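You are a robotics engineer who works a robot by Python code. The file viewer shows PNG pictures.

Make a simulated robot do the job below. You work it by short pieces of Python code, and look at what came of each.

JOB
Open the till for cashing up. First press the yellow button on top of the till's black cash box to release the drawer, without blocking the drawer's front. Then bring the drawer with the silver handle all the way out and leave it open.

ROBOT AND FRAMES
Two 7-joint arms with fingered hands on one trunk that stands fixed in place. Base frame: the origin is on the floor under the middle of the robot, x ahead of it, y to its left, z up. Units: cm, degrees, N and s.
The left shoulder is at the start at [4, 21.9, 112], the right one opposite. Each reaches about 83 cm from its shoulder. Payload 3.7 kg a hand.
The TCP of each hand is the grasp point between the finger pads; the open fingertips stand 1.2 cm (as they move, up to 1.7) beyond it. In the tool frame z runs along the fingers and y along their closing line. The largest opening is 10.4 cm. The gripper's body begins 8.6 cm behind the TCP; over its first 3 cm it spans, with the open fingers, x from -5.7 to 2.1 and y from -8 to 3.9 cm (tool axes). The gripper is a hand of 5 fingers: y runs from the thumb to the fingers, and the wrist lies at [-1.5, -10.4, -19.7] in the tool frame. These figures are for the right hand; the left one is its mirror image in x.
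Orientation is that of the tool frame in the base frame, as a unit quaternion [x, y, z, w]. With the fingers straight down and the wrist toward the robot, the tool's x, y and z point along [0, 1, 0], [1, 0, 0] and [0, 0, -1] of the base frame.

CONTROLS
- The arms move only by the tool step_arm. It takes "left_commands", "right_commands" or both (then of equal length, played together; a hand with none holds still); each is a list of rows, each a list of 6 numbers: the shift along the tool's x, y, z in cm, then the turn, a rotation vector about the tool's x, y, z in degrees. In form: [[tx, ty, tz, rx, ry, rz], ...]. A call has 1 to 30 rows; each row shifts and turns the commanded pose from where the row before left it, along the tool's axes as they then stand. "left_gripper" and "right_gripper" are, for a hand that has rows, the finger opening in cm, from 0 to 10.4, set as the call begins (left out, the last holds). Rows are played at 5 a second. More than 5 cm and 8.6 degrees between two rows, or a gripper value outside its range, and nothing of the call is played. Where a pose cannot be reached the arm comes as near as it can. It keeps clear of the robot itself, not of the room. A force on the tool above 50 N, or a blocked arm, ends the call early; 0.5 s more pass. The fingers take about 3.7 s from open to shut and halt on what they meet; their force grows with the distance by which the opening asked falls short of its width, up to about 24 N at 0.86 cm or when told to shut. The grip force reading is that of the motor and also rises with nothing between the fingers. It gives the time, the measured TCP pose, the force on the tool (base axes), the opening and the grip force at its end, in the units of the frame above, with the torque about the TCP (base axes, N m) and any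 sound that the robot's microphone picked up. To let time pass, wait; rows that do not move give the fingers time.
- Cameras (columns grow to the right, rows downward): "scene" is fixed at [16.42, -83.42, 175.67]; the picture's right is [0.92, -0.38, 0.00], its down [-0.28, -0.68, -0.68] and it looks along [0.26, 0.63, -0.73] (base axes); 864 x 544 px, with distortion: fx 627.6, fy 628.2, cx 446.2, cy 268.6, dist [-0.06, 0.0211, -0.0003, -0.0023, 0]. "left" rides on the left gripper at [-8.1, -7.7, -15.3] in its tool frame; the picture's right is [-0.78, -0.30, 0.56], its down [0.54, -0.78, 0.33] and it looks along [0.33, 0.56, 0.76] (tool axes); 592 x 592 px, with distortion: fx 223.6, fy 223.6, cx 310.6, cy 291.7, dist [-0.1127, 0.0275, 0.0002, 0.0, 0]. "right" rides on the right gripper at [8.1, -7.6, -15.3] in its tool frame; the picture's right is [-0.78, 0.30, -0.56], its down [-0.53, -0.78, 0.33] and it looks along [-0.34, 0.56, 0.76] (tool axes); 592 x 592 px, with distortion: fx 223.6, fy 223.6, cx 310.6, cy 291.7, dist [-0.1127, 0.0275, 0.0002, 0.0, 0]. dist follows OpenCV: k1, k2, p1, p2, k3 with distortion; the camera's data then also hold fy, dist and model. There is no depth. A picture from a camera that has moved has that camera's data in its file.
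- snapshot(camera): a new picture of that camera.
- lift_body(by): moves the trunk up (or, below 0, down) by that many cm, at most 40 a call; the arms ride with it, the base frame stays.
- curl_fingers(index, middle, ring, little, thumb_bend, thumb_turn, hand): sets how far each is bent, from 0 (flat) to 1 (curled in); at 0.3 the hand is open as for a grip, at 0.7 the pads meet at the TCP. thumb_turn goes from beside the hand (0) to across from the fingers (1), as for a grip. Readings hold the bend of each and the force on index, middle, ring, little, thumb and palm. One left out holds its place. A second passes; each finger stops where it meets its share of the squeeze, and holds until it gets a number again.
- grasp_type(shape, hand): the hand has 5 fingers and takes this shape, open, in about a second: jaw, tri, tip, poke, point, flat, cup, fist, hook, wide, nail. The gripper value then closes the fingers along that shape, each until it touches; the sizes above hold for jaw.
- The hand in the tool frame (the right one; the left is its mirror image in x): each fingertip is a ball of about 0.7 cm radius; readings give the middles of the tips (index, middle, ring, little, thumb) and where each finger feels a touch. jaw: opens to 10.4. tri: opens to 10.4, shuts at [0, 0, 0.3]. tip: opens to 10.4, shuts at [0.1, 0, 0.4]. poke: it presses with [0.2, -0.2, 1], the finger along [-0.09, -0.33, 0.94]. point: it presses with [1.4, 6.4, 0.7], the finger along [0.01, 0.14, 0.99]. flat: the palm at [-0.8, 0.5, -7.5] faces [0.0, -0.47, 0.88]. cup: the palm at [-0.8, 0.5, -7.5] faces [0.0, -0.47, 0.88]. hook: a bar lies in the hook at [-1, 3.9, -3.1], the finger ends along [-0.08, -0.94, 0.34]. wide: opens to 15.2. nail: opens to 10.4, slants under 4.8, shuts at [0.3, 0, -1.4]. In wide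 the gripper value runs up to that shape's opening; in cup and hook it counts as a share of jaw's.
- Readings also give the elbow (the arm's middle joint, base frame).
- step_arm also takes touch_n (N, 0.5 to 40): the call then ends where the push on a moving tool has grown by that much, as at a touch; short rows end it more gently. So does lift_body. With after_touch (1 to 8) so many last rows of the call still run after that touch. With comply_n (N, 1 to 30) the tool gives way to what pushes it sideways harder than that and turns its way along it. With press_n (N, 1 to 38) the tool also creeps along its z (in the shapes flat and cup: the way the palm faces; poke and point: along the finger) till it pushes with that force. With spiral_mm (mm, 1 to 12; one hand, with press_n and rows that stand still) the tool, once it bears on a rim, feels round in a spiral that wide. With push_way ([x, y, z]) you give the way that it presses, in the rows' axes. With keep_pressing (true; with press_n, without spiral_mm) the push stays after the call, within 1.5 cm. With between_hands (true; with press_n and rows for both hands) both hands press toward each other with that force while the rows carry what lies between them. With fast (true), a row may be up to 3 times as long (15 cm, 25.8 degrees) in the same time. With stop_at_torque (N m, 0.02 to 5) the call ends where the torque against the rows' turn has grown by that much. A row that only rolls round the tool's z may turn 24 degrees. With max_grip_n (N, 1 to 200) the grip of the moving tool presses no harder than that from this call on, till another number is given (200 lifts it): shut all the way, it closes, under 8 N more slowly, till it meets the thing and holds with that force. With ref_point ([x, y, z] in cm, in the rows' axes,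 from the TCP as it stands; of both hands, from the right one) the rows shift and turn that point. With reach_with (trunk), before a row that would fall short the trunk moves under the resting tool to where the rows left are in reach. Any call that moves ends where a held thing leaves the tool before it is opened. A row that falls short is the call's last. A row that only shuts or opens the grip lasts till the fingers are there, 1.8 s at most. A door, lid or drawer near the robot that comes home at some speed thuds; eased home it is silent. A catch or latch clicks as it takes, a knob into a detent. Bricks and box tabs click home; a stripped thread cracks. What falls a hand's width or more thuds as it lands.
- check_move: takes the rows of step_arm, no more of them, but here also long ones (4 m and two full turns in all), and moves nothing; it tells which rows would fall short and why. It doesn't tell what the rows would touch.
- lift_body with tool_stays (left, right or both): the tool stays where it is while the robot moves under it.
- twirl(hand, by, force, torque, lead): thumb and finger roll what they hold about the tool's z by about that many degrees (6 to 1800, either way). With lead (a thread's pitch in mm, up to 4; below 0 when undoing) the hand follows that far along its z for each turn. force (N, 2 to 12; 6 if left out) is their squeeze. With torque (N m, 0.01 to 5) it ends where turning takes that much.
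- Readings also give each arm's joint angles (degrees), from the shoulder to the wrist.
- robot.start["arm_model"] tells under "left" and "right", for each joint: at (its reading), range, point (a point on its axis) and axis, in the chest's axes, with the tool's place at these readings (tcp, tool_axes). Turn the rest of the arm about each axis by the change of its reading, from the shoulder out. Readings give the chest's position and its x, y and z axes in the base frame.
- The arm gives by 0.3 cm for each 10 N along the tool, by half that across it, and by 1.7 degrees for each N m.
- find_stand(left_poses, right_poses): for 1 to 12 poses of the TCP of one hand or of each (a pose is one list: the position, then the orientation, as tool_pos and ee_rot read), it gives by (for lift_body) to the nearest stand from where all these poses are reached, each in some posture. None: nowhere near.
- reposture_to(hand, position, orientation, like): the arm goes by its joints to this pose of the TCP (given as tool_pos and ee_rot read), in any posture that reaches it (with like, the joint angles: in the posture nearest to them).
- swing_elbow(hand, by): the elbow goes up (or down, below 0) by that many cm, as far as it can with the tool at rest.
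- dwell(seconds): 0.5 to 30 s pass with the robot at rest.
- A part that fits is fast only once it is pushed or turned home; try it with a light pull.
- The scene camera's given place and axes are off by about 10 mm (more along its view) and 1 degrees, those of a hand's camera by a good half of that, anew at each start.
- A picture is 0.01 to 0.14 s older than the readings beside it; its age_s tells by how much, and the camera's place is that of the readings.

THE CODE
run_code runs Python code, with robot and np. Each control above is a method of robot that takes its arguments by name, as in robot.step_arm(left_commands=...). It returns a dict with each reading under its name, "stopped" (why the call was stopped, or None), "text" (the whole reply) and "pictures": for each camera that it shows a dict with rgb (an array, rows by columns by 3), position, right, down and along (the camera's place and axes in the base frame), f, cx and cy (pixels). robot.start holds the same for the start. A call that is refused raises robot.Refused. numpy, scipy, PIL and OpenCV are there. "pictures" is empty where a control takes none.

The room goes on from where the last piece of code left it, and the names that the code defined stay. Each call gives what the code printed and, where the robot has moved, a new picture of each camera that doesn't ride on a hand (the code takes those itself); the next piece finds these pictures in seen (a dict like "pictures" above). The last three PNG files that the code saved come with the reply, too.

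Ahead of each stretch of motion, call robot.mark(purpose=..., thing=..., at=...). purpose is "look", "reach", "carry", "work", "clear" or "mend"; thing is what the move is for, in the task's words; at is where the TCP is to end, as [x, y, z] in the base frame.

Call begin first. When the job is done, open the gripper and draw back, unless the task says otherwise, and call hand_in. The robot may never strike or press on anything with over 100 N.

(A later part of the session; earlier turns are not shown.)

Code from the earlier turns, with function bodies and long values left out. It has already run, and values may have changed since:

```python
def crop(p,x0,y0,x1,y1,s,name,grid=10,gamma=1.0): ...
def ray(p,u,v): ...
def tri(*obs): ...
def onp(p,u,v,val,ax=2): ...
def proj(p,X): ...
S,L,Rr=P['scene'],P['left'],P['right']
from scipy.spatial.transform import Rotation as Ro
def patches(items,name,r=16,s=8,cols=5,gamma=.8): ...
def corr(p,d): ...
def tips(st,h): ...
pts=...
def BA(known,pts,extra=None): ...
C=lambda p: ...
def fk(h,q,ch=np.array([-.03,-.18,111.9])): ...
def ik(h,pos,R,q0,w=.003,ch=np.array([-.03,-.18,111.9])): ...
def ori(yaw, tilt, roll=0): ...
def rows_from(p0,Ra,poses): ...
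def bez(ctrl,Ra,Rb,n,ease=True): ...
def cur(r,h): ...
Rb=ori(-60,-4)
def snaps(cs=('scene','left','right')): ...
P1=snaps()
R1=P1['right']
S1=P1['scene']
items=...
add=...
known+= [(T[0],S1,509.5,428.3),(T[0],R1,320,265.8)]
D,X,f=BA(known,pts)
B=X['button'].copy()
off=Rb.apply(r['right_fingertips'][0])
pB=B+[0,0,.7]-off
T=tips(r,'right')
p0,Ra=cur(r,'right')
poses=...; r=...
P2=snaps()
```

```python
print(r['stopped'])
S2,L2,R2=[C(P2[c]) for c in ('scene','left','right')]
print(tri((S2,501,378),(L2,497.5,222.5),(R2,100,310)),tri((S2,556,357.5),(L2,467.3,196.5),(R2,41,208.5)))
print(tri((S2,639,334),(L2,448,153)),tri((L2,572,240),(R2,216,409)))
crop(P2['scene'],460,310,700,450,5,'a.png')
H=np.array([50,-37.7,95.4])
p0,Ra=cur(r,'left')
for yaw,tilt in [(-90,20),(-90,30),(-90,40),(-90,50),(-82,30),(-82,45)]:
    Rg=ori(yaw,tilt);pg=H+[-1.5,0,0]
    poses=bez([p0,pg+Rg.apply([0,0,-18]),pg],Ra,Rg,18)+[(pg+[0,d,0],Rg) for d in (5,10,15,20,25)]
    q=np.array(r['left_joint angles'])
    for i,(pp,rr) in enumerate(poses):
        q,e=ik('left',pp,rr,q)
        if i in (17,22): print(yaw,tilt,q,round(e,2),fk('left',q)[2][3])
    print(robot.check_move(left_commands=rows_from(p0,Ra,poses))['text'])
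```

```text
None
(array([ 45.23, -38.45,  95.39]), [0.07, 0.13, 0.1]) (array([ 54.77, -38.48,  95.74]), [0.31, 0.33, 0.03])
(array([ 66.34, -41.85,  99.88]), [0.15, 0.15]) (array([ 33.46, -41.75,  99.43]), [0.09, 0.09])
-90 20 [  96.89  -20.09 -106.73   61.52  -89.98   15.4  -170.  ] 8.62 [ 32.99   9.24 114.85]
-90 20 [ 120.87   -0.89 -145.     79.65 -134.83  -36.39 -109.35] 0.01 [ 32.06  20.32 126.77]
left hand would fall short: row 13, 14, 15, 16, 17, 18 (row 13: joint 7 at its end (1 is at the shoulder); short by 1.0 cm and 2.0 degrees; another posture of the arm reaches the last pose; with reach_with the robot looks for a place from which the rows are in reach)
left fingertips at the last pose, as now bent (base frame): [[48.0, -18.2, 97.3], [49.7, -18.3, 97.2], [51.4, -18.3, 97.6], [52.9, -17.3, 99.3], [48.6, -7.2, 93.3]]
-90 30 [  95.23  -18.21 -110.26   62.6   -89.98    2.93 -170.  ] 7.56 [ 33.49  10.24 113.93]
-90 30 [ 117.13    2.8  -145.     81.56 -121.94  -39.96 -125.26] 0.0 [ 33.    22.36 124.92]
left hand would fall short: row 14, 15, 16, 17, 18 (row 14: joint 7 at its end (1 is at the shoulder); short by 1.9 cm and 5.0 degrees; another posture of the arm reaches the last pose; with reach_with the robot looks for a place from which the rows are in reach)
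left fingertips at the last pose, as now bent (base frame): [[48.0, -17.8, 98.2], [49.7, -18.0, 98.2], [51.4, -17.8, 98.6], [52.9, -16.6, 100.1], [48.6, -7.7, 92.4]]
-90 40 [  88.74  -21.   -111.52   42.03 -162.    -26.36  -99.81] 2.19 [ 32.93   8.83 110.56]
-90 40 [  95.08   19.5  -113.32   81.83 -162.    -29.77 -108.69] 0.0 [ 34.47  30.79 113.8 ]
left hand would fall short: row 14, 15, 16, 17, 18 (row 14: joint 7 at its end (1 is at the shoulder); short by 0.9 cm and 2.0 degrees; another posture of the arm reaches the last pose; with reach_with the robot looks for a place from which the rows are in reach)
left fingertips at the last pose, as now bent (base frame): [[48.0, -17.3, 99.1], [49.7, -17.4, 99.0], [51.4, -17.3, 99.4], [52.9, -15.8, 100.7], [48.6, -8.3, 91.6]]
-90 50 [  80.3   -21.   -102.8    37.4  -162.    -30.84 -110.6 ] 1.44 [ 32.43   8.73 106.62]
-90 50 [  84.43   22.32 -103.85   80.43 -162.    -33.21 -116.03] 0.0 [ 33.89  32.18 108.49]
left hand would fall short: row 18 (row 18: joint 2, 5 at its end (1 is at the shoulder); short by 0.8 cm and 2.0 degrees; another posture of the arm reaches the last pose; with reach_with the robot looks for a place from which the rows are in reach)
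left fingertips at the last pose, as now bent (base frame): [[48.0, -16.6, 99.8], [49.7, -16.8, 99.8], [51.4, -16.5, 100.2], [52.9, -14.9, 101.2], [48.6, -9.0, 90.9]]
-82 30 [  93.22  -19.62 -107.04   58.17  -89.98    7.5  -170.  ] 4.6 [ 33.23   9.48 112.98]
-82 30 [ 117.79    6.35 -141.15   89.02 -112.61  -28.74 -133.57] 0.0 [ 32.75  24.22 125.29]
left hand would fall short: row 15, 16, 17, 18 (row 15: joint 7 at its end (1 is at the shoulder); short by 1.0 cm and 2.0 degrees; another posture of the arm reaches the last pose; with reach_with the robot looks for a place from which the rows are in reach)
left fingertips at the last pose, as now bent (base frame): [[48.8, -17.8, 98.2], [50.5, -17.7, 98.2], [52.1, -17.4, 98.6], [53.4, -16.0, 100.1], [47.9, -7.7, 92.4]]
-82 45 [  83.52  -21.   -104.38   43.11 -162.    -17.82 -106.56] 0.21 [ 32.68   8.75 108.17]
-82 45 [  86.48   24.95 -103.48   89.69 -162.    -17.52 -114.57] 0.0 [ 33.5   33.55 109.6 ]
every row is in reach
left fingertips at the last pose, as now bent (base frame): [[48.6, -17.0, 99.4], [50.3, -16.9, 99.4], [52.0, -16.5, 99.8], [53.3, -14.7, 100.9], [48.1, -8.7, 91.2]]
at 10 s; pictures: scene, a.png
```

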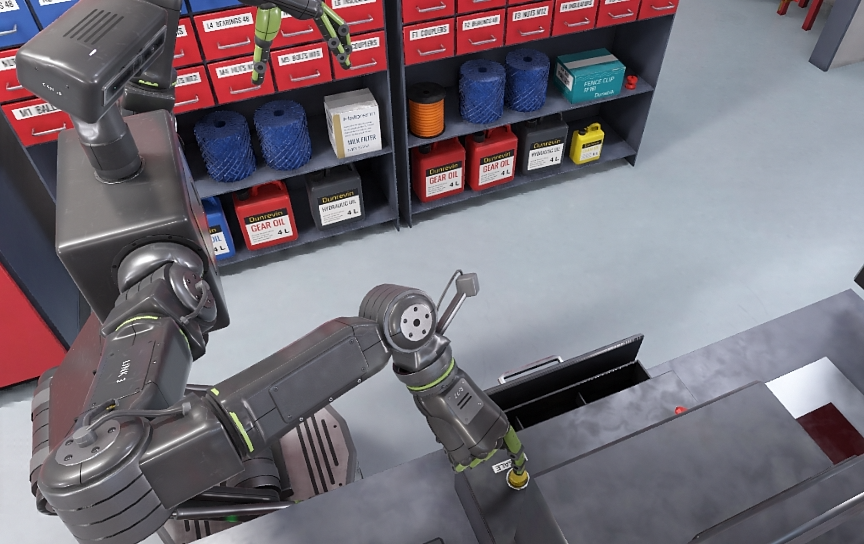

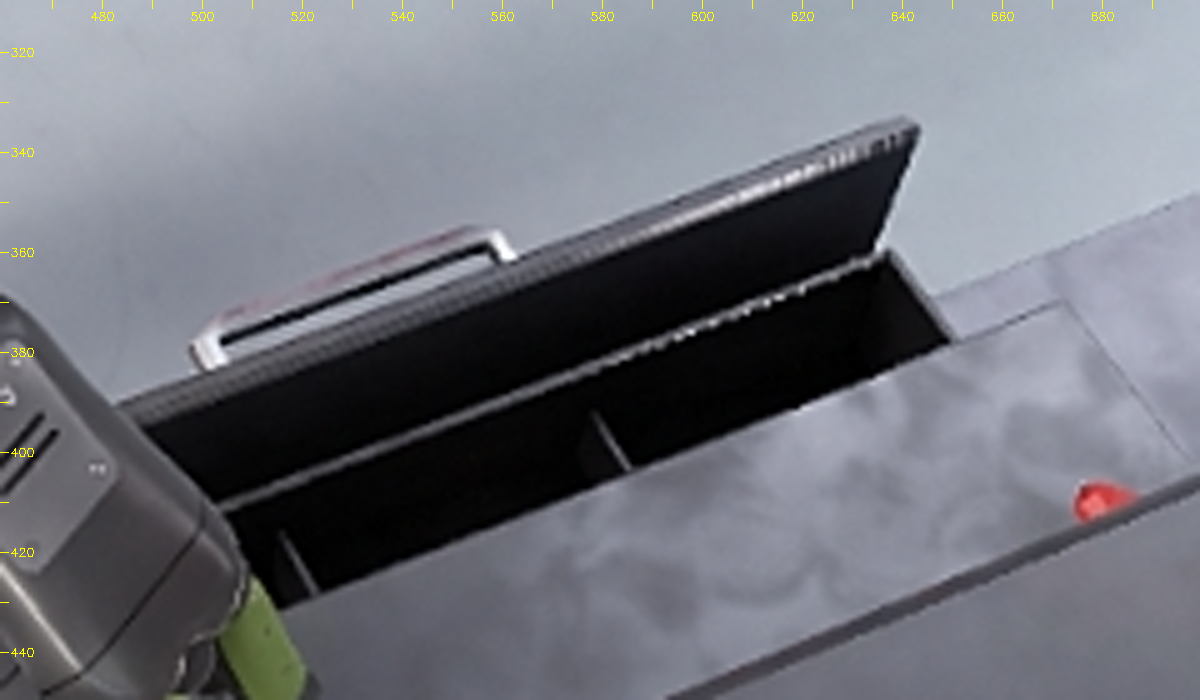

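```python
H=np.array([50,-38.45,95.5])
p0,Ra=cur(r,'left')
for yaw,tilt,ry in [(-86,35,10),(-86,45,10),(-90,35,14),(-84,30,10),(-84,40,12)]:
    Rg=ori(yaw,tilt)*Ro.from_euler('y',ry,degrees=True);pg=H+[-2,0,-.4]
    print('---',yaw,tilt,ry,'wrist',pg+Rg.apply([1.5,-10.4,-19.7]),np.linalg.norm(pg+Rg.apply([1.5,-10.4,-19.7])-[4,21.9,112]))
    for q in ([85,-10,-105,50,-140,-20,-120],[85,-10,-105,50,30,20,60]):
        q=np.array(q,float)
        for d in (0,2,4,6,9,12,16,20):
            q,e=ik('left',pg+[0,d,0],Rg,q)
            if d in (0,6,12,20): print(d,q,round(e,2))
    poses=bez([p0,pg+Rg.apply([0,0,-18]),pg],Ra,Rg,18)+[(pg+[0,d,0],Rg) for d in (2,4,6,9,12,16,20)]
    print(robot.check_move(left_commands=rows_from(p0,Ra,poses))['text'].split('\n')[0])
```

```text
--- -86 35 10 wrist [ 44.68 -18.84 105.24] 57.96642652934127
0 [  92.44  -21.   -111.62   52.9  -162.     -5.72 -102.59] 1.58
6 [  94.68  -12.13 -111.42   63.94 -162.     -4.52 -103.53] 0.0
12 [  94.76   -0.49 -109.52   77.08 -162.     -2.28 -107.94] 0.0
20 [  95.41   13.53 -109.61   89.63 -162.     -3.27 -111.98] 0.0
0 [ 80.96 -21.   -91.04  48.81 -69.95  15.01 142.09] 0.72
6 [ 85.69  -9.84 -97.63  63.93 -71.12  10.06 150.91] 0.0
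12 [  89.36    1.03 -102.     77.08  -71.49    5.9   154.52] 0.0
20 [ 87.49  15.49 -99.02  89.63 -71.61   8.36 149.87] 0.0
left hand would fall short: row 18 (row 18: joint 2, 5 at its end (1 is at the shoulder); short by 1.3 cm and 3.0 degrees; another posture of the arm reaches the last pose; with reach_with the robot looks for a place from which the rows are in reach)
--- -86 45 10 wrist [ 44.58 -17.38 101.65] 57.41722480344717
0 [  83.01  -21.   -103.72   47.92 -147.07   -9.82 -128.95] 0.0
6 [  81.49   -7.49  -98.66   65.62 -149.14   -4.61 -133.28] 0.0
12 [  81.07    3.85  -97.37   78.02 -150.1    -3.25 -134.61] 0.0
20 [  82.25   17.6   -98.68   89.8  -150.53   -5.56 -134.84] 0.0
0 [  82.29  -20.85 -102.37   47.91   27.63    9.46   54.83] 0.0
6 [ 81.1   -7.44 -98.09  65.62  25.78   4.42  51.22] 0.0
12 [ 80.79   3.88 -96.99  78.02  24.9    3.11  50.04] 0.0
20 [ 81.77  17.66 -98.04  89.8   24.46   5.33  49.73] 0.0
every row is in reach
--- -90 35 14 wrist [ 44.69 -18.76 105.09] 57.93559605192457
0 [  91.96  -21.   -111.13   52.59 -162.     -6.5  -106.86] 1.47
6 [  94.02  -11.82 -110.71   64.03 -162.     -5.07 -108.09] 0.0
12 [  94.12   -0.22 -108.92   77.14 -162.     -2.91 -112.31] 0.0
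20 [  94.82   13.77 -109.11   89.64 -162.     -3.98 -116.16] 0.0
0 [ 80.85 -21.   -91.17  48.68 -65.97  14.82 134.61] 0.67
6 [ 85.42  -9.69 -97.53  64.02 -66.48   9.81 142.44] 0.0
12 [  88.52    1.29 -101.11   77.13  -66.6     6.21  145.05] 0.0
20 [ 86.82  15.67 -98.41  89.64 -67.03   8.55 141.1 ] 0.0
left hand would fall short: row 18 (row 18: joint 2, 5 at its end (1 is at the shoulder); short by 1.2 cm and 3.0 degrees; another posture of the arm reaches the last pose; with reach_with the robot looks for a place from which the rows are in reach)
--- -84 30 10 wrist [ 44.1  -19.92 106.93] 58.15856173944078
0 [  90.97  -21.   -104.3    55.94 -100.32    9.8  -170.  ] 2.27
6 [  99.18  -13.83 -114.05   66.4   -89.98    2.28 -170.  ] 0.79
12 [ 105.53   -5.93 -121.13   77.21  -93.97   -4.88 -161.66] 0.01
20 [ 105.21    8.83 -119.37   90.28  -97.25   -3.95 -166.23] 0.0
0 [ 82.33 -21.   -89.92  51.1   90.42 -19.43 -17.9 ] 1.33
6 [ 84.04 -11.12 -91.76  63.6   86.21 -19.31 -10.67] 0.0
12 [ 84.84   0.41 -92.65  77.21  80.69 -18.76  -4.14] 0.0
20 [ 84.96  14.59 -92.68  90.29  83.31 -18.54  -7.48] 0.0
left hand would fall short: row 17, 18 (row 17: joint 2, 7 at its end (1 is at the shoulder); short by 1.4 cm and 3.0 degrees; another posture of the arm reaches the last pose; with reach_with the robot looks for a place from which the rows are in reach)
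--- -84 40 12 wrist [ 43.24 -18.28 103.42] 56.81555571729144
0 [  86.07  -21.   -104.33   52.04 -162.     -1.22 -112.59] 0.2
6 [  85.57   -8.41 -101.11   68.46 -162.      3.19 -117.06] 0.0
12 [  85.16    2.95  -99.78   80.94 -162.      4.72 -119.79] 0.0
20 [  85.71   16.92 -100.22   93.04 -162.      2.9  -121.66] 0.0
0 [  85.92  -21.   -104.09   51.95   10.07    1.24   75.05] 0.19
6 [  86.1    -8.51 -101.87   68.46    8.25   -3.06   73.51] 0.0
12 [  86.07    2.78 -100.99   80.95    6.85   -4.5    72.49] 0.0
20 [  86.32   16.81 -101.02   93.04    5.53   -2.77   71.38] 0.0
every row is in reach
at 10 s; pictures: scene
```

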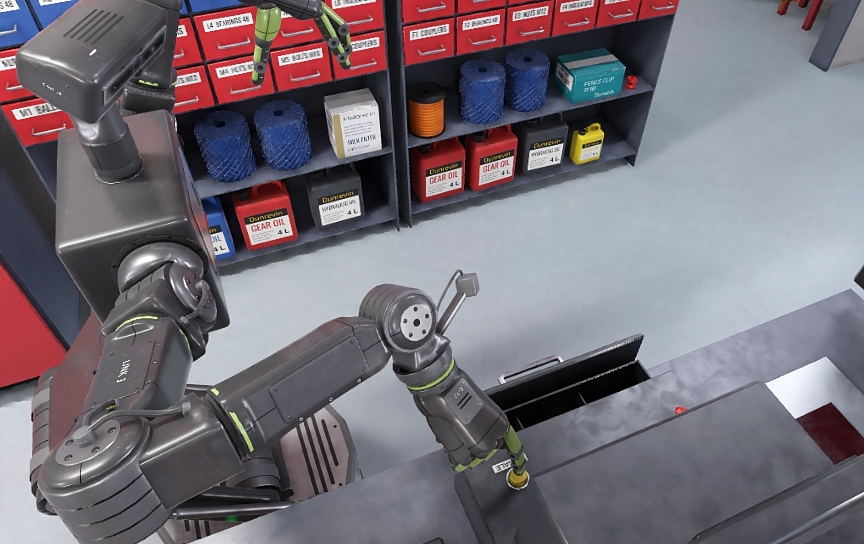

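```python
Rg=ori(-84,47)*Ro.from_euler('y',10,degrees=True)
Hg=H+[-2,0,0]
pg=Hg-Rg.apply([0,.2,-.45])
ppre=pg+Rg.apply([0,0,-4])
pl,Rl=cur(r,'left');pr,Rrr=cur(r,'right')
n=20
posesL=bez([pl,pl+[10,0,-8],ppre+Rg.apply([0,0,-9]),ppre],Rl,Rg,n)
pR=np.array([28.,-44,118]);RR=ori(-45,0)
posesR=bez([pr,pr+[-1,3,6],pR],Rrr,RR,10);posesR+= [posesR[-1]]*(n-10)
rl=rows_from(pl,Rl,posesL);rr_=rows_from(pr,Rrr,posesR)
print(np.linalg.norm(np.array(rl)[:,:3],axis=1).max(),np.linalg.norm(np.array(rl)[:,3:],axis=1).max())
print(robot.check_move(left_commands=rl,right_commands=rr_)['text'])
full=posesL+[(pg+[0,d,0],Rg) for d in (0,2,4,6,9,12,16,20,24)]
print(robot.check_move(left_commands=rows_from(pl,Rl,full))['text'])
q=np.array(r['left_joint angles'])
for pp,rr in full:
    q,e=ik('left',pp,rr,q);print(pp,q.round(0),round(e,2),fk('left',q)[2][3])
```

```text
3.757273527089525 5.6664212450773555
every row is in reach
left fingertips at the last pose, as now bent (base frame): [[47.1, -40.0, 102.0], [48.8, -39.8, 102.2], [50.3, -39.2, 102.7], [51.3, -37.3, 103.9], [46.8, -31.9, 93.5]]
right fingertips at the last pose, as now bent (base frame): [[33.4, -47.5, 118.0], [26.8, -44.2, 123.7], [25.5, -45.1, 124.2], [24.6, -46.0, 124.7], [31.4, -45.0, 120.7]]
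every row is in reach
left fingertips at the last pose, as now bent (base frame): [[48.1, -18.8, 99.2], [49.8, -18.6, 99.4], [51.4, -18.0, 100.0], [52.3, -16.1, 101.2], [47.9, -10.7, 90.8]]
[ 29.76  -5.22 130.77] [ 153.    8.  -83.   84.  -66.  101. -102.] 0.0 [ 18.02  24.49 140.33]
[ 30.78  -5.45 129.82] [ 152.   10.  -83.   87.  -68.   97. -102.] 0.0 [ 18.79  25.37 139.84]
[ 31.94  -5.92 128.6 ] [ 150.   11.  -83.   91.  -71.   93. -102.] 0.0 [ 19.72  26.19 139.21]
[ 33.19  -6.7  127.12] [ 147.   12.  -83.   95.  -74.   88. -102.] 0.0 [ 20.8   26.86 138.45]
[ 34.51  -7.82 125.38] [ 145.   13.  -84.   98.  -79.   83. -102.] 0.0 [ 22.01  27.29 137.55]
[ 35.85  -9.3  123.4 ] [ 142.   13.  -85.  102.  -84.   77. -101.] 0.0 [ 23.36  27.4  136.53]
[ 37.19 -11.12 121.2 ] [ 138.   13.  -87.  105.  -91.   71. -100.] 0.0 [ 24.83  27.15 135.35]
[ 38.49 -13.25 118.85] [135.  12. -89. 107. -98.  65. -99.] 0.0 [ 26.41  26.51 133.98]
[ 39.75 -15.61 116.39] [ 130.   10.  -91.  107. -107.   59.  -97.] 0.0 [ 28.1   25.53 132.32]
[ 40.92 -18.14 113.88] [ 126.    8.  -94.  107. -117.   54.  -95.] 0.0 [ 29.85  24.28 130.27]
[ 42.01 -20.74 111.4 ] [ 120.    5.  -96.  105. -127.   50.  -94.] 0.0 [ 31.53  22.89 127.78]
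[ 42.99 -23.33 109.  ] [ 115.    3.  -97.  102. -136.   45.  -93.] 0.0 [ 32.99  21.49 124.94]
[ 43.86 -25.8  106.76] [ 109.    0.  -99.   98. -145.   40.  -94.] 0.0 [ 34.12  20.13 121.91]
[ 44.63 -28.09 104.71] [ 103.   -2.  -99.   93. -153.   34.  -95.] 0.0 [ 34.86  18.86 118.89]
[ 45.28 -30.12 102.9 ] [  98.   -4.  -99.   88. -160.   29.  -96.] 0.0 [ 35.23  17.68 116.01]
[ 45.83 -31.86 101.35] [  91.   -6.  -96.   82. -162.   23. -105.] 0.0 [ 35.36  16.76 112.02]
[ 46.28 -33.3  100.07] [  85.   -8.  -93.   77. -162.   17. -114.] 0.0 [ 35.06  15.76 109.18]
[ 46.63 -34.42  99.06] [  82.   -9.  -93.   72. -162.   11. -118.] 0.0 [ 34.69  14.78 107.73]
[ 46.9  -35.25  98.29] [  81.  -11.  -93.   67. -162.    5. -121.] 0.0 [ 34.36  13.91 106.97]
[ 47.11 -35.84  97.74] [  80.  -12.  -93.   63. -162.    0. -123.] 0.0 [ 34.09  13.2  106.56]
[ 48.1  -38.63  95.05] [  77.  -20.  -95.   49. -162.   -6. -124.] 0.0 [ 32.37   9.18 105.37]
[ 48.1  -36.63  95.05] [  77.  -15.  -94.   56. -162.   -4. -125.] 0.0 [ 33.26  11.61 105.  ]
[ 48.1  -34.63  95.05] [  77.  -11.  -93.   62. -162.   -3. -126.] 0.0 [ 33.89  13.89 104.7 ]
[ 48.1  -32.63  95.05] [  76.   -7.  -93.   67. -162.   -2. -127.] 0.0 [ 34.34  16.09 104.47]
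[ 48.1  -29.63  95.05] [  76.   -1.  -92.   73. -162.   -1. -128.] 0.0 [ 34.73  19.24 104.26]
[ 48.1  -26.63  95.05] [  76.    4.  -92.   79. -162.   -0. -128.] 0.0 [ 34.83  22.28 104.21]
[ 48.1  -22.63  95.05] [  76.   11.  -92.   85. -162.   -1. -128.] 0.0 [ 34.58  26.18 104.37]
[ 48.1  -18.63  95.05] [  77.   18.  -93.   91. -162.   -3. -128.] 0.0 [ 33.93  29.9  104.78]
[ 48.1  -14.63  95.05] [  78.   25.  -94.   95. -162.   -5. -128.] 0.0 [ 32.91  33.41 105.4 ]
at 10 s; pictures: scene
```

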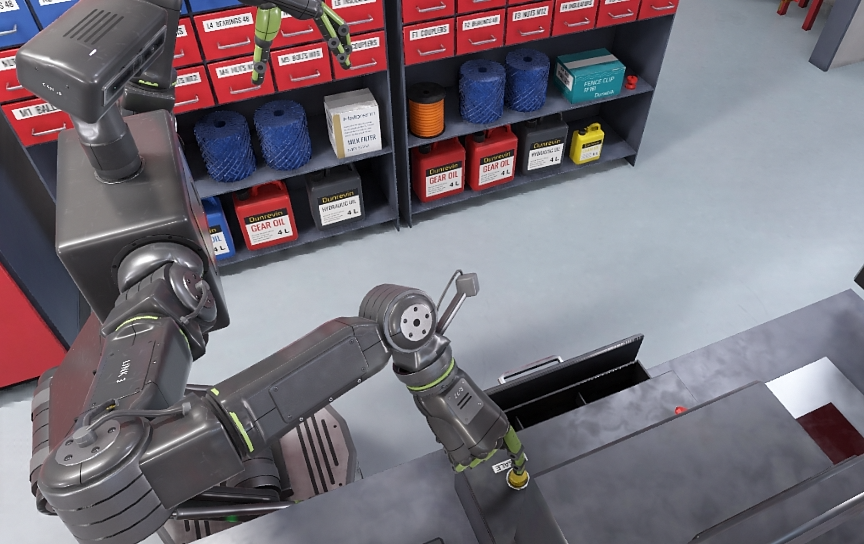

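```python
robot.mark(purpose='reach',thing="drawer's silver handle",at=[float(v) for v in pg])
r=robot.step_arm(left_commands=rl,right_commands=rr_,left_gripper=2.6)
print(r['stopped'],r['text'])
P3=snaps();r3=r
crop(P3['left'],0,0,592,592,2,'a.png',grid=20,gamma=.8)
crop(P3['right'],100,120,340,360,5,'b.png',gamma=.8)
crop(P3['scene'],430,270,670,450,5,'c.png')
T=tips(r,'left');print(T,proj(C(P3['scene']),T),proj(C(P3['right']),T),proj(C(P3['left']),T))
print(proj(C(P3['left']),np.array([H+[-5,0,0],H+[5,0,0]])),proj(C(P3['right']),np.array([H+[-5,0,0],H+[5,0,0]])))
```

```text
None t: 14.6
left_tool_pos: [47.22, -35.71, 98.0]
left_ee_rot: [0.91, 0.082, 0.101, 0.394]
left_wrist_force: [-0.8, 0.2, -0.1]
left_torque: [-0.02, 0.01, 0.01]
left_finger_gap: 2.66
left_grasp_force: 0.2
left_shape: jaw
left_bend: [0.6, 0.6, 0.6, 0.6, 0.6, 1.0]
left_finger forces: [0.0, 0.0, 0.0, 0.0, 0.0, 0.0]
left_fingertips: [[-0.66, 2.04, 0.44], [1.09, 1.89, 0.38], [2.67, 2.16, 0.02], [4.3, 2.3, -1.26], [-0.04, -2.09, 0.34]]
left_joint angles: [80.6, -11.5, -93.3, 64.2, -161.7, 0.2, -122.8]
left_elbow: [34.14, 13.62, 107.03]
right_tool_pos: [27.93, -44.13, 118.1]
right_ee_rot: [0.924, 0.382, 0.0, 0.002]
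right_wrist_force: [0.5, 0.4, -0.8]
right_torque: [-0.03, 0.0, 0.0]
right_finger_gap: 0.03
right_grasp_force: 0.2
right_shape: point
right_bend: [0.28, 1.0, 1.0, 1.0, 0.99, 0.87]
right_finger forces: [0.0, 0.0, 0.0, 0.0, 0.0, 0.0]
right_fingertips: [[1.42, 6.31, 0.06], [-0.96, -0.73, -5.65], [-2.45, -1.07, -6.26], [-3.7, -1.01, -6.63], [1.79, 3.07, -2.69]]
right_joint angles: [38.8, 125.9, -0.9, 120.4, -77.1, 92.5, -116.3]
right_elbow: [-6.04, -47.5, 127.64]
left joints allow a turn about the tool's z of: [40.0, -20.0]
right joints allow a turn about the tool's z of: [90.0, -50.0]
trunk travel left (down, up): [-35.7, 11.4]
chest position: [0.02, -0.35, 111.99]
chest axes: [[1.0, 0.0, -0.0007], [0.0, 1.0, 0.0027], [0.0007, -0.0027, 1.0]]
[[ 46.83 -37.55  99.12]
 [ 48.5  -37.    99.26]
 [ 49.96 -36.57  99.89]
 [ 51.22 -35.4  101.04]
 [ 47.12 -34.54  96.23]] [[510.37 355.11]
 [518.94 348.19]
 [526.84 340.42]
 [531.63 327.17]
 [501.55 350.29]] [[161.97 247.16]
 [155.79 237.13]
 [150.78 226.47]
 [139.94 214.54]
 [139.43 256.36]] [[301.45 307.86]
 [286.93 318.52]
 [271.39 323.24]
 [249.24 327.01]
 [308.55 353.08]]
[[345.21 322.28]
 [282.34 362.01]] [[169.63 267.67]
 [157.72 215.29]]
at 15 s; pictures: scene, a.png, b.png, c.png
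```

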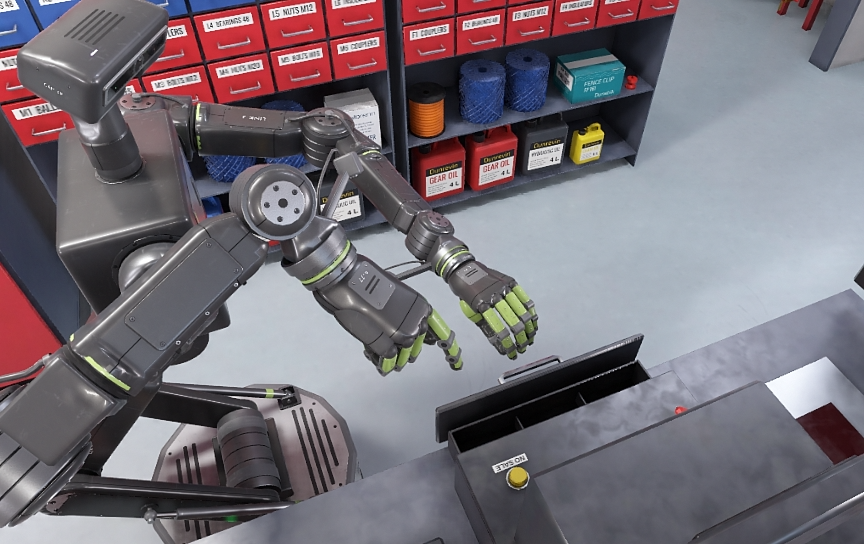

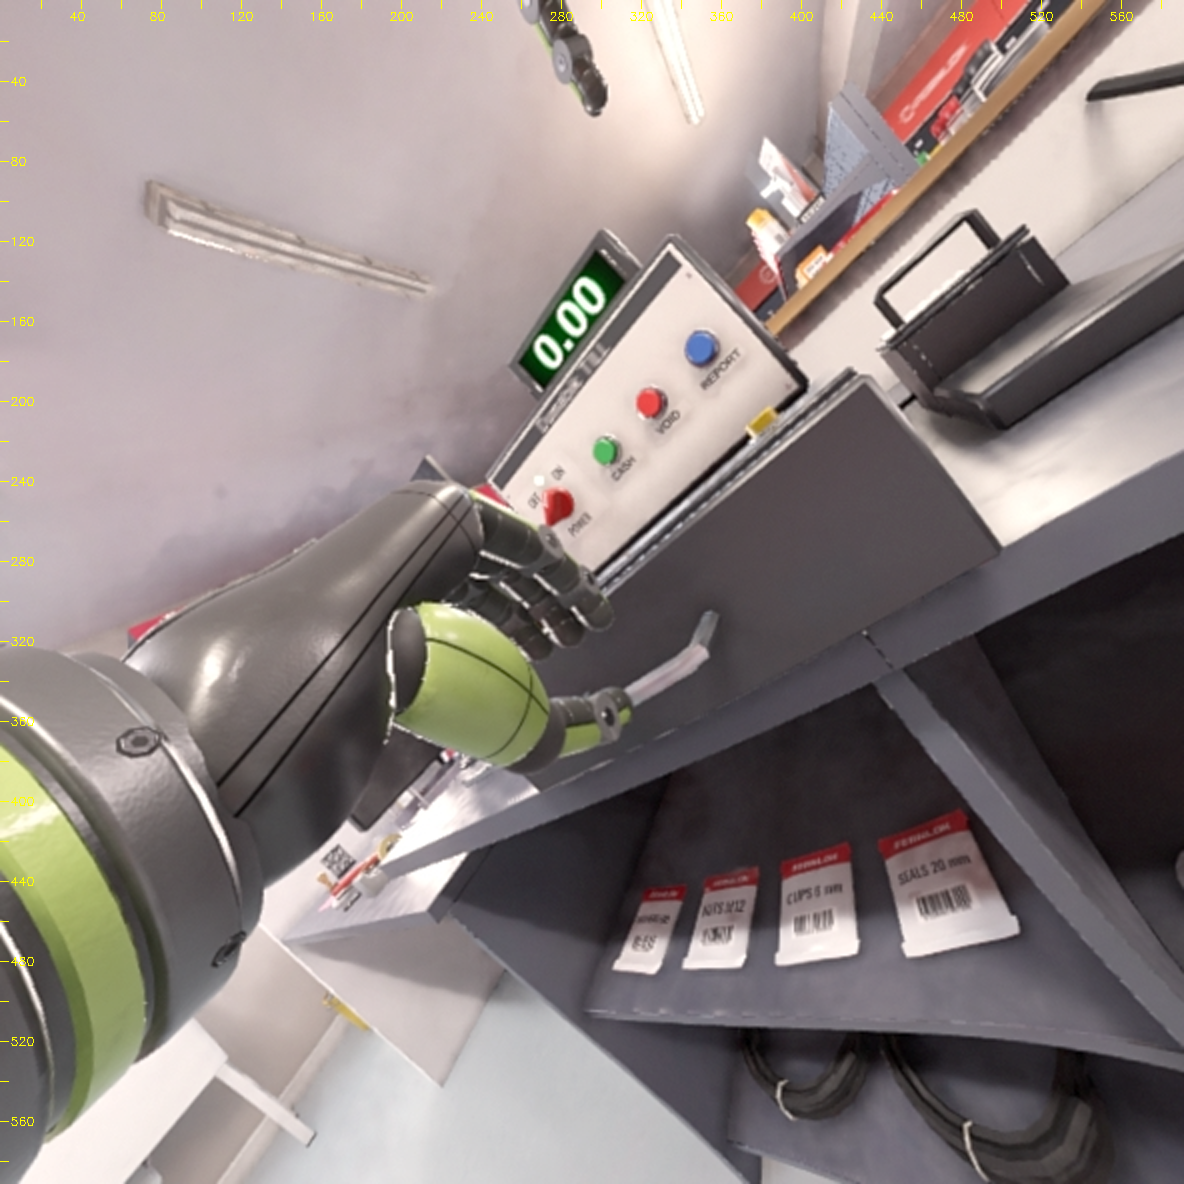

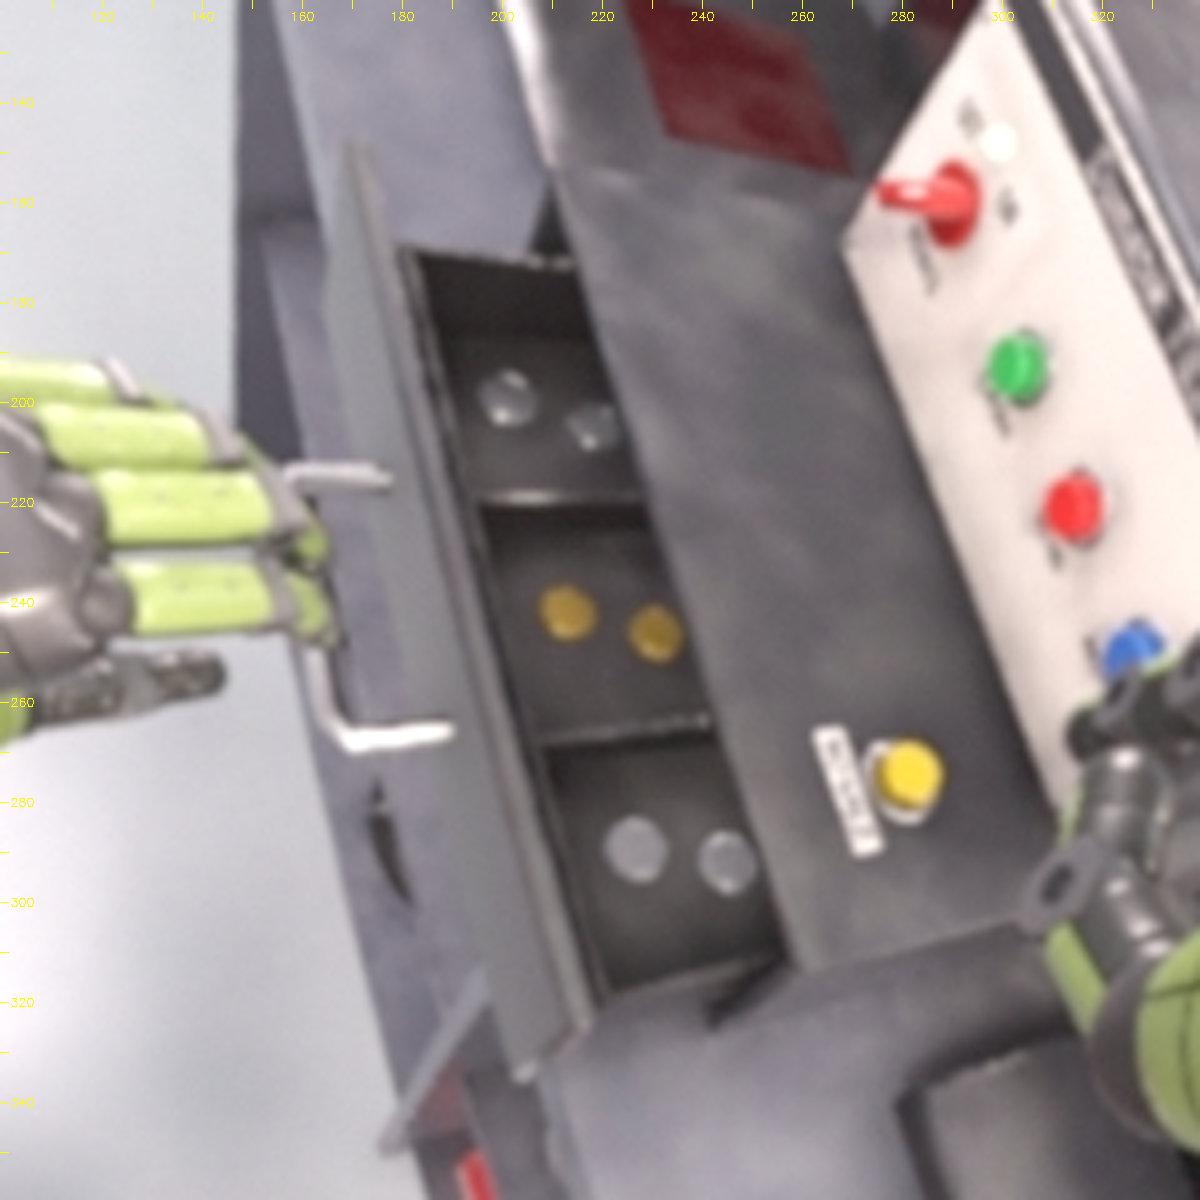

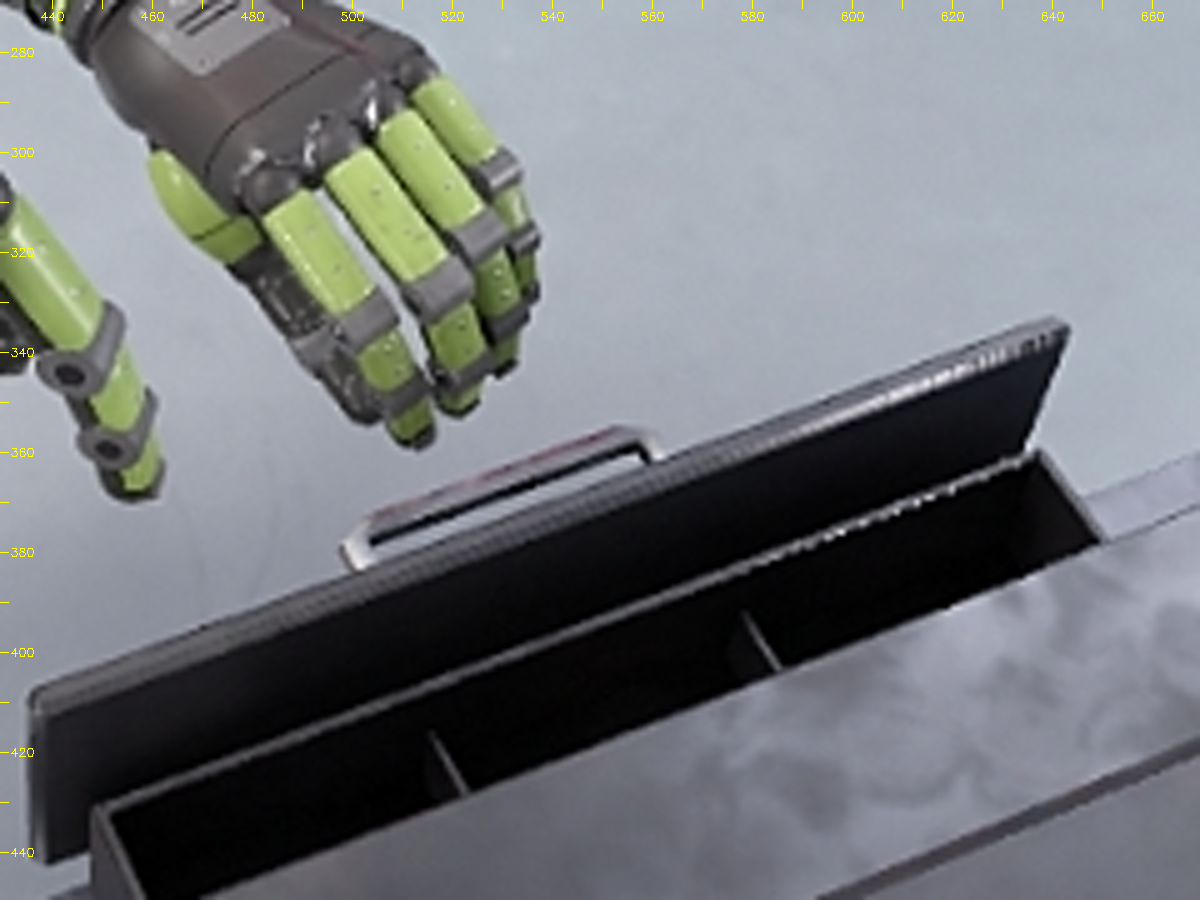

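```python
L3,R3,S3=P3['left'],P3['right'],P3['scene']
items=[('hn',L3,350.5,325),('pn',L3,355,308.5),('ftn',L3,431,188),('fbn',L3,499,274),('btn',L3,379,208),('idx',L3,299,308),('Ridx',L3,296,50),('term',L3,335.5,117.5),
('hn',R3,169,267.3),('pn',R3,189,265.5),('ftn',R3,213,326.5),('fbn',R3,202.5,335),('btn',R3,282,274),('thumb',R3,140,254.5),('ftn',S3,435.5,407.5)]
patches(items,'a.png')
pts['hn2']=[(S3,501,378),(L3,350.5,325),(R3,169,267.3),(P2['right'],100,310),(P2['left'],497.5,222.5)]
pts['hf2']=[(S3,556,357.5),(P2['left'],467.3,196.5),(P2['right'],41,208.5)]
pts['pn2']=[(L3,355,308.5),(R3,189,265.5)]
pts['ftn2']=[(L3,431,188),(R3,213,326.5),(S3,435.5,407.5),(P2['left'],572,240),(P2['right'],216,409)]
pts['fbn2']=[(L3,499,274),(R3,202.5,335)]
pts['button']+=[(L3,379,208),(R3,282,274)]
pts.pop('ring')
known+=[(T[0],L3,299,308),(tips(r,'right')[0],L3,296,50),(T[4],R3,140,254.5),(T[0],S3,511.5,354.5)]
D,X,f=BA(known,pts)
print(D,np.sort(np.abs(f))[-10:])
for n in ['hn','hf','hn2','hf2','pn2','ftn','ftf','ftn2','fbn2','button']: print(n,X[n])
print(tri((C(L3),299,308),(C(S3),511.5,354.5)),T[0])
```

```text
[[ 0.32 -0.55  1.71 -0.6   0.48 -0.29]
 [ 0.81  0.23 -0.28 -0.17  0.28 -0.51]
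 [ 0.15 -0.03  0.29 -0.56  0.03  0.17]] [ 2.04  2.08  2.24  2.3   2.3   2.57  3.06  3.06  3.38 19.9 ]
hn [ 44.87 -44.69  95.33]
hf [ 54.7  -44.63  95.46]
hn2 [ 45.03 -38.43  95.09]
hf2 [ 54.59 -38.5   95.64]
pn2 [ 44.99 -41.54  95.1 ]
ftn [ 33.29 -48.01  99.57]
ftf [ 66.34 -48.02  99.56]
ftn2 [ 33.28 -41.71  99.47]
fbn2 [ 33.24 -41.55  90.73]
button [ 38.84 -55.   100.98]
(array([ 46.95, -37.5 ,  99.16]), [0.11, 0.11]) [ 46.83 -37.55  99.12]
at 15 s; pictures: a.png
```

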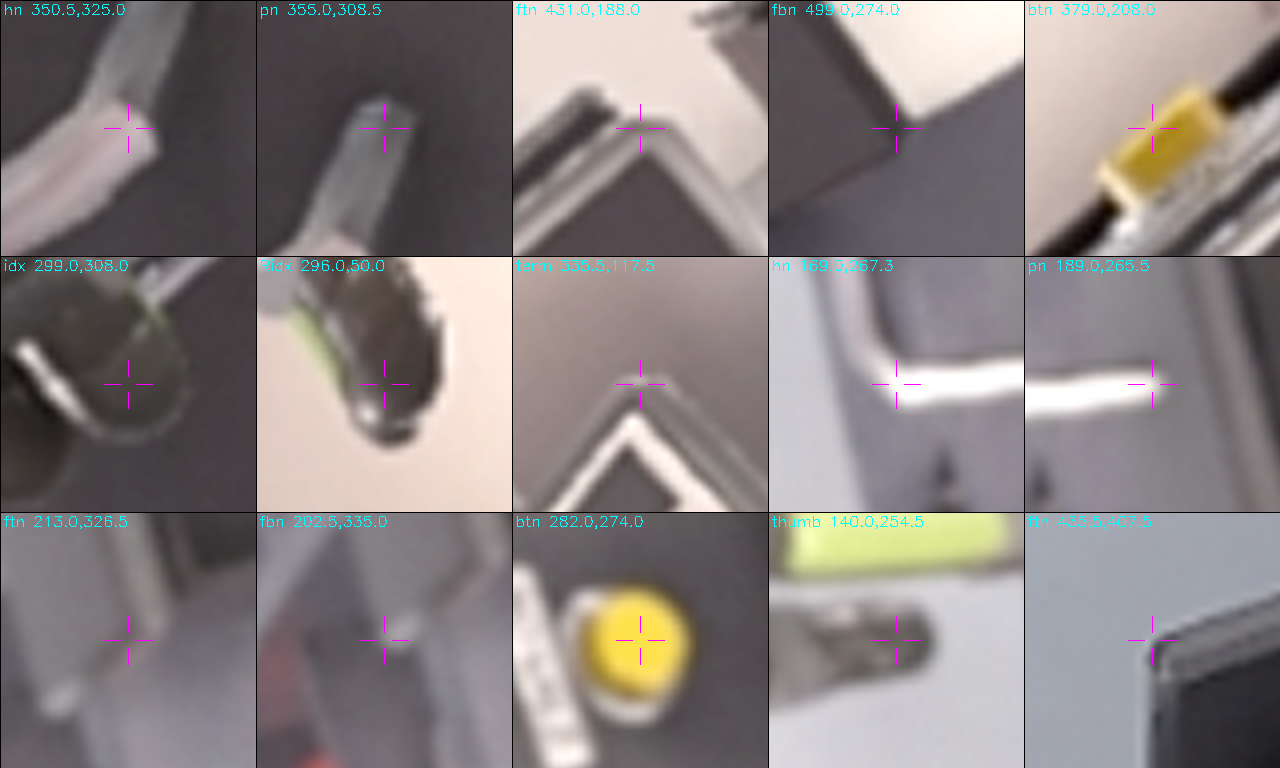

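```python
Hg=np.array([48,-38.4,95.1])
pg=Hg-Rg.apply([0,.05,-.6])
pl,Rl=cur(r,'left')
cmd=ppre  # last commanded position
poses=bez([cmd,pg],Rg,Rg,6)
rows=rows_from(cmd,Rg,poses)
ck=robot.check_move(left_commands=rows)['text'];print(pg,ck)
if ck.startswith('every'):
    robot.mark(purpose='reach',thing="drawer's silver handle",at=[float(v) for v in pg])
    r=robot.step_arm(left_commands=rows,touch_n=5)
    print(r['stopped'],r['left_tool_pos'],r['left_wrist_force'],r['left_finger forces'],tips(r,'left'))
    if r['stopped'] is None and np.linalg.norm(np.array(r['left_tool_pos'])-pg)<.6:
        r=robot.step_arm(left_commands=[[0]*6],left_gripper=0)
    print(r['stopped'],r['text'])
P4=snaps()
crop(P4['left'],200,230,400,410,6,'a.png',gamma=.7)
crop(P4['right'],100,120,340,360,5,'b.png',gamma=.8)
crop(P4['scene'],430,270,670,450,5,'c.png')
```

```text
[ 48.15 -38.78  94.66] every row is in reach
left fingertips at the last pose, as now bent (base frame): [[47.9, -40.5, 96.0], [49.5, -40.1, 96.2], [51.0, -39.5, 96.8], [52.3, -38.5, 97.9], [48.2, -37.5, 93.2]]
None [48.29, -38.67, 94.96] [0.0, 0.1, -0.7] [0.1, 0.1, 0.1, 0.1, 0.0, 0.1] [[ 47.9  -40.51  96.08]
 [ 49.57 -39.97  96.22]
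 [ 51.02 -39.54  96.85]
 [ 52.3  -38.37  98.  ]
 [ 48.19 -37.5   93.19]]
None t: 18.6
left_tool_pos: [48.33, -38.88, 94.72]
left_ee_rot: [0.911, 0.079, 0.1, 0.392]
left_wrist_force: [-0.9, -2.2, -1.3]
left_mean force: [-0.22, -0.58, 0.02]
left_torque: [-0.07, -0.13, -0.11]
left_finger_gap: 0.12
left_grasp_force: 23.7
left_shape: jaw
left_bend: [0.72, 0.71, 0.69, 0.72, 0.68, 1.0]
left_finger forces: [8.9, 4.7, 5.5, 0.0, 21.8, 0.0]
left_fingertips: [[-0.75, -0.01, 0.25], [1.01, 0.41, 0.36], [2.66, 0.88, 0.14], [4.24, 0.18, -1.18], [-0.01, -0.86, 0.23]]
left_touch: [[-0.64, -0.02, -0.43], [1.16, 0.05, -0.08], [2.76, 0.38, -0.01], -, [-0.16, -0.7, -0.49]]
left_joint angles: [78.8, -19.9, -98.5, 49.1, -144.9, -7.8, -137.9]
left_elbow: [32.49, 9.34, 106.03]
right_tool_pos: [28.0, -44.05, 117.97]
right_ee_rot: [0.924, 0.382, 0.0, 0.001]
right_wrist_force: [0.3, 0.2, -0.4]
right_mean force: [0.05, -0.08, -0.08]
right_torque: [-0.03, 0.01, 0.0]
right_finger_gap: 0.03
right_grasp_force: 0.0
right_shape: point
right_bend: [0.28, 1.0, 1.0, 1.0, 0.99, 0.87]
right_finger forces: [0.1, 0.1, 0.0, 0.0, 0.1, 0.1]
right_fingertips: [[1.42, 6.31, 0.06], [-0.96, -0.73, -5.65], [-2.45, -1.07, -6.26], [-3.7, -1.01, -6.63], [1.79, 3.07, -2.69]]
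right_joint angles: [38.5, 126.0, -0.6, 120.4, -76.9, 92.5, -116.2]
right_elbow: [-6.11, -47.49, 127.94]
left joints allow a turn about the tool's z of: [10.0, -10.0]
trunk travel left (down, up): [-35.7, 11.4]
chest position: [0.18, -0.49, 111.97]
chest axes: [[1.0, -0.0001, -0.0014], [0.0002, 1.0, 0.0039], [0.0014, -0.0039, 1.0]]
at 19 s; pictures: scene, a.png, b.png, c.png
```

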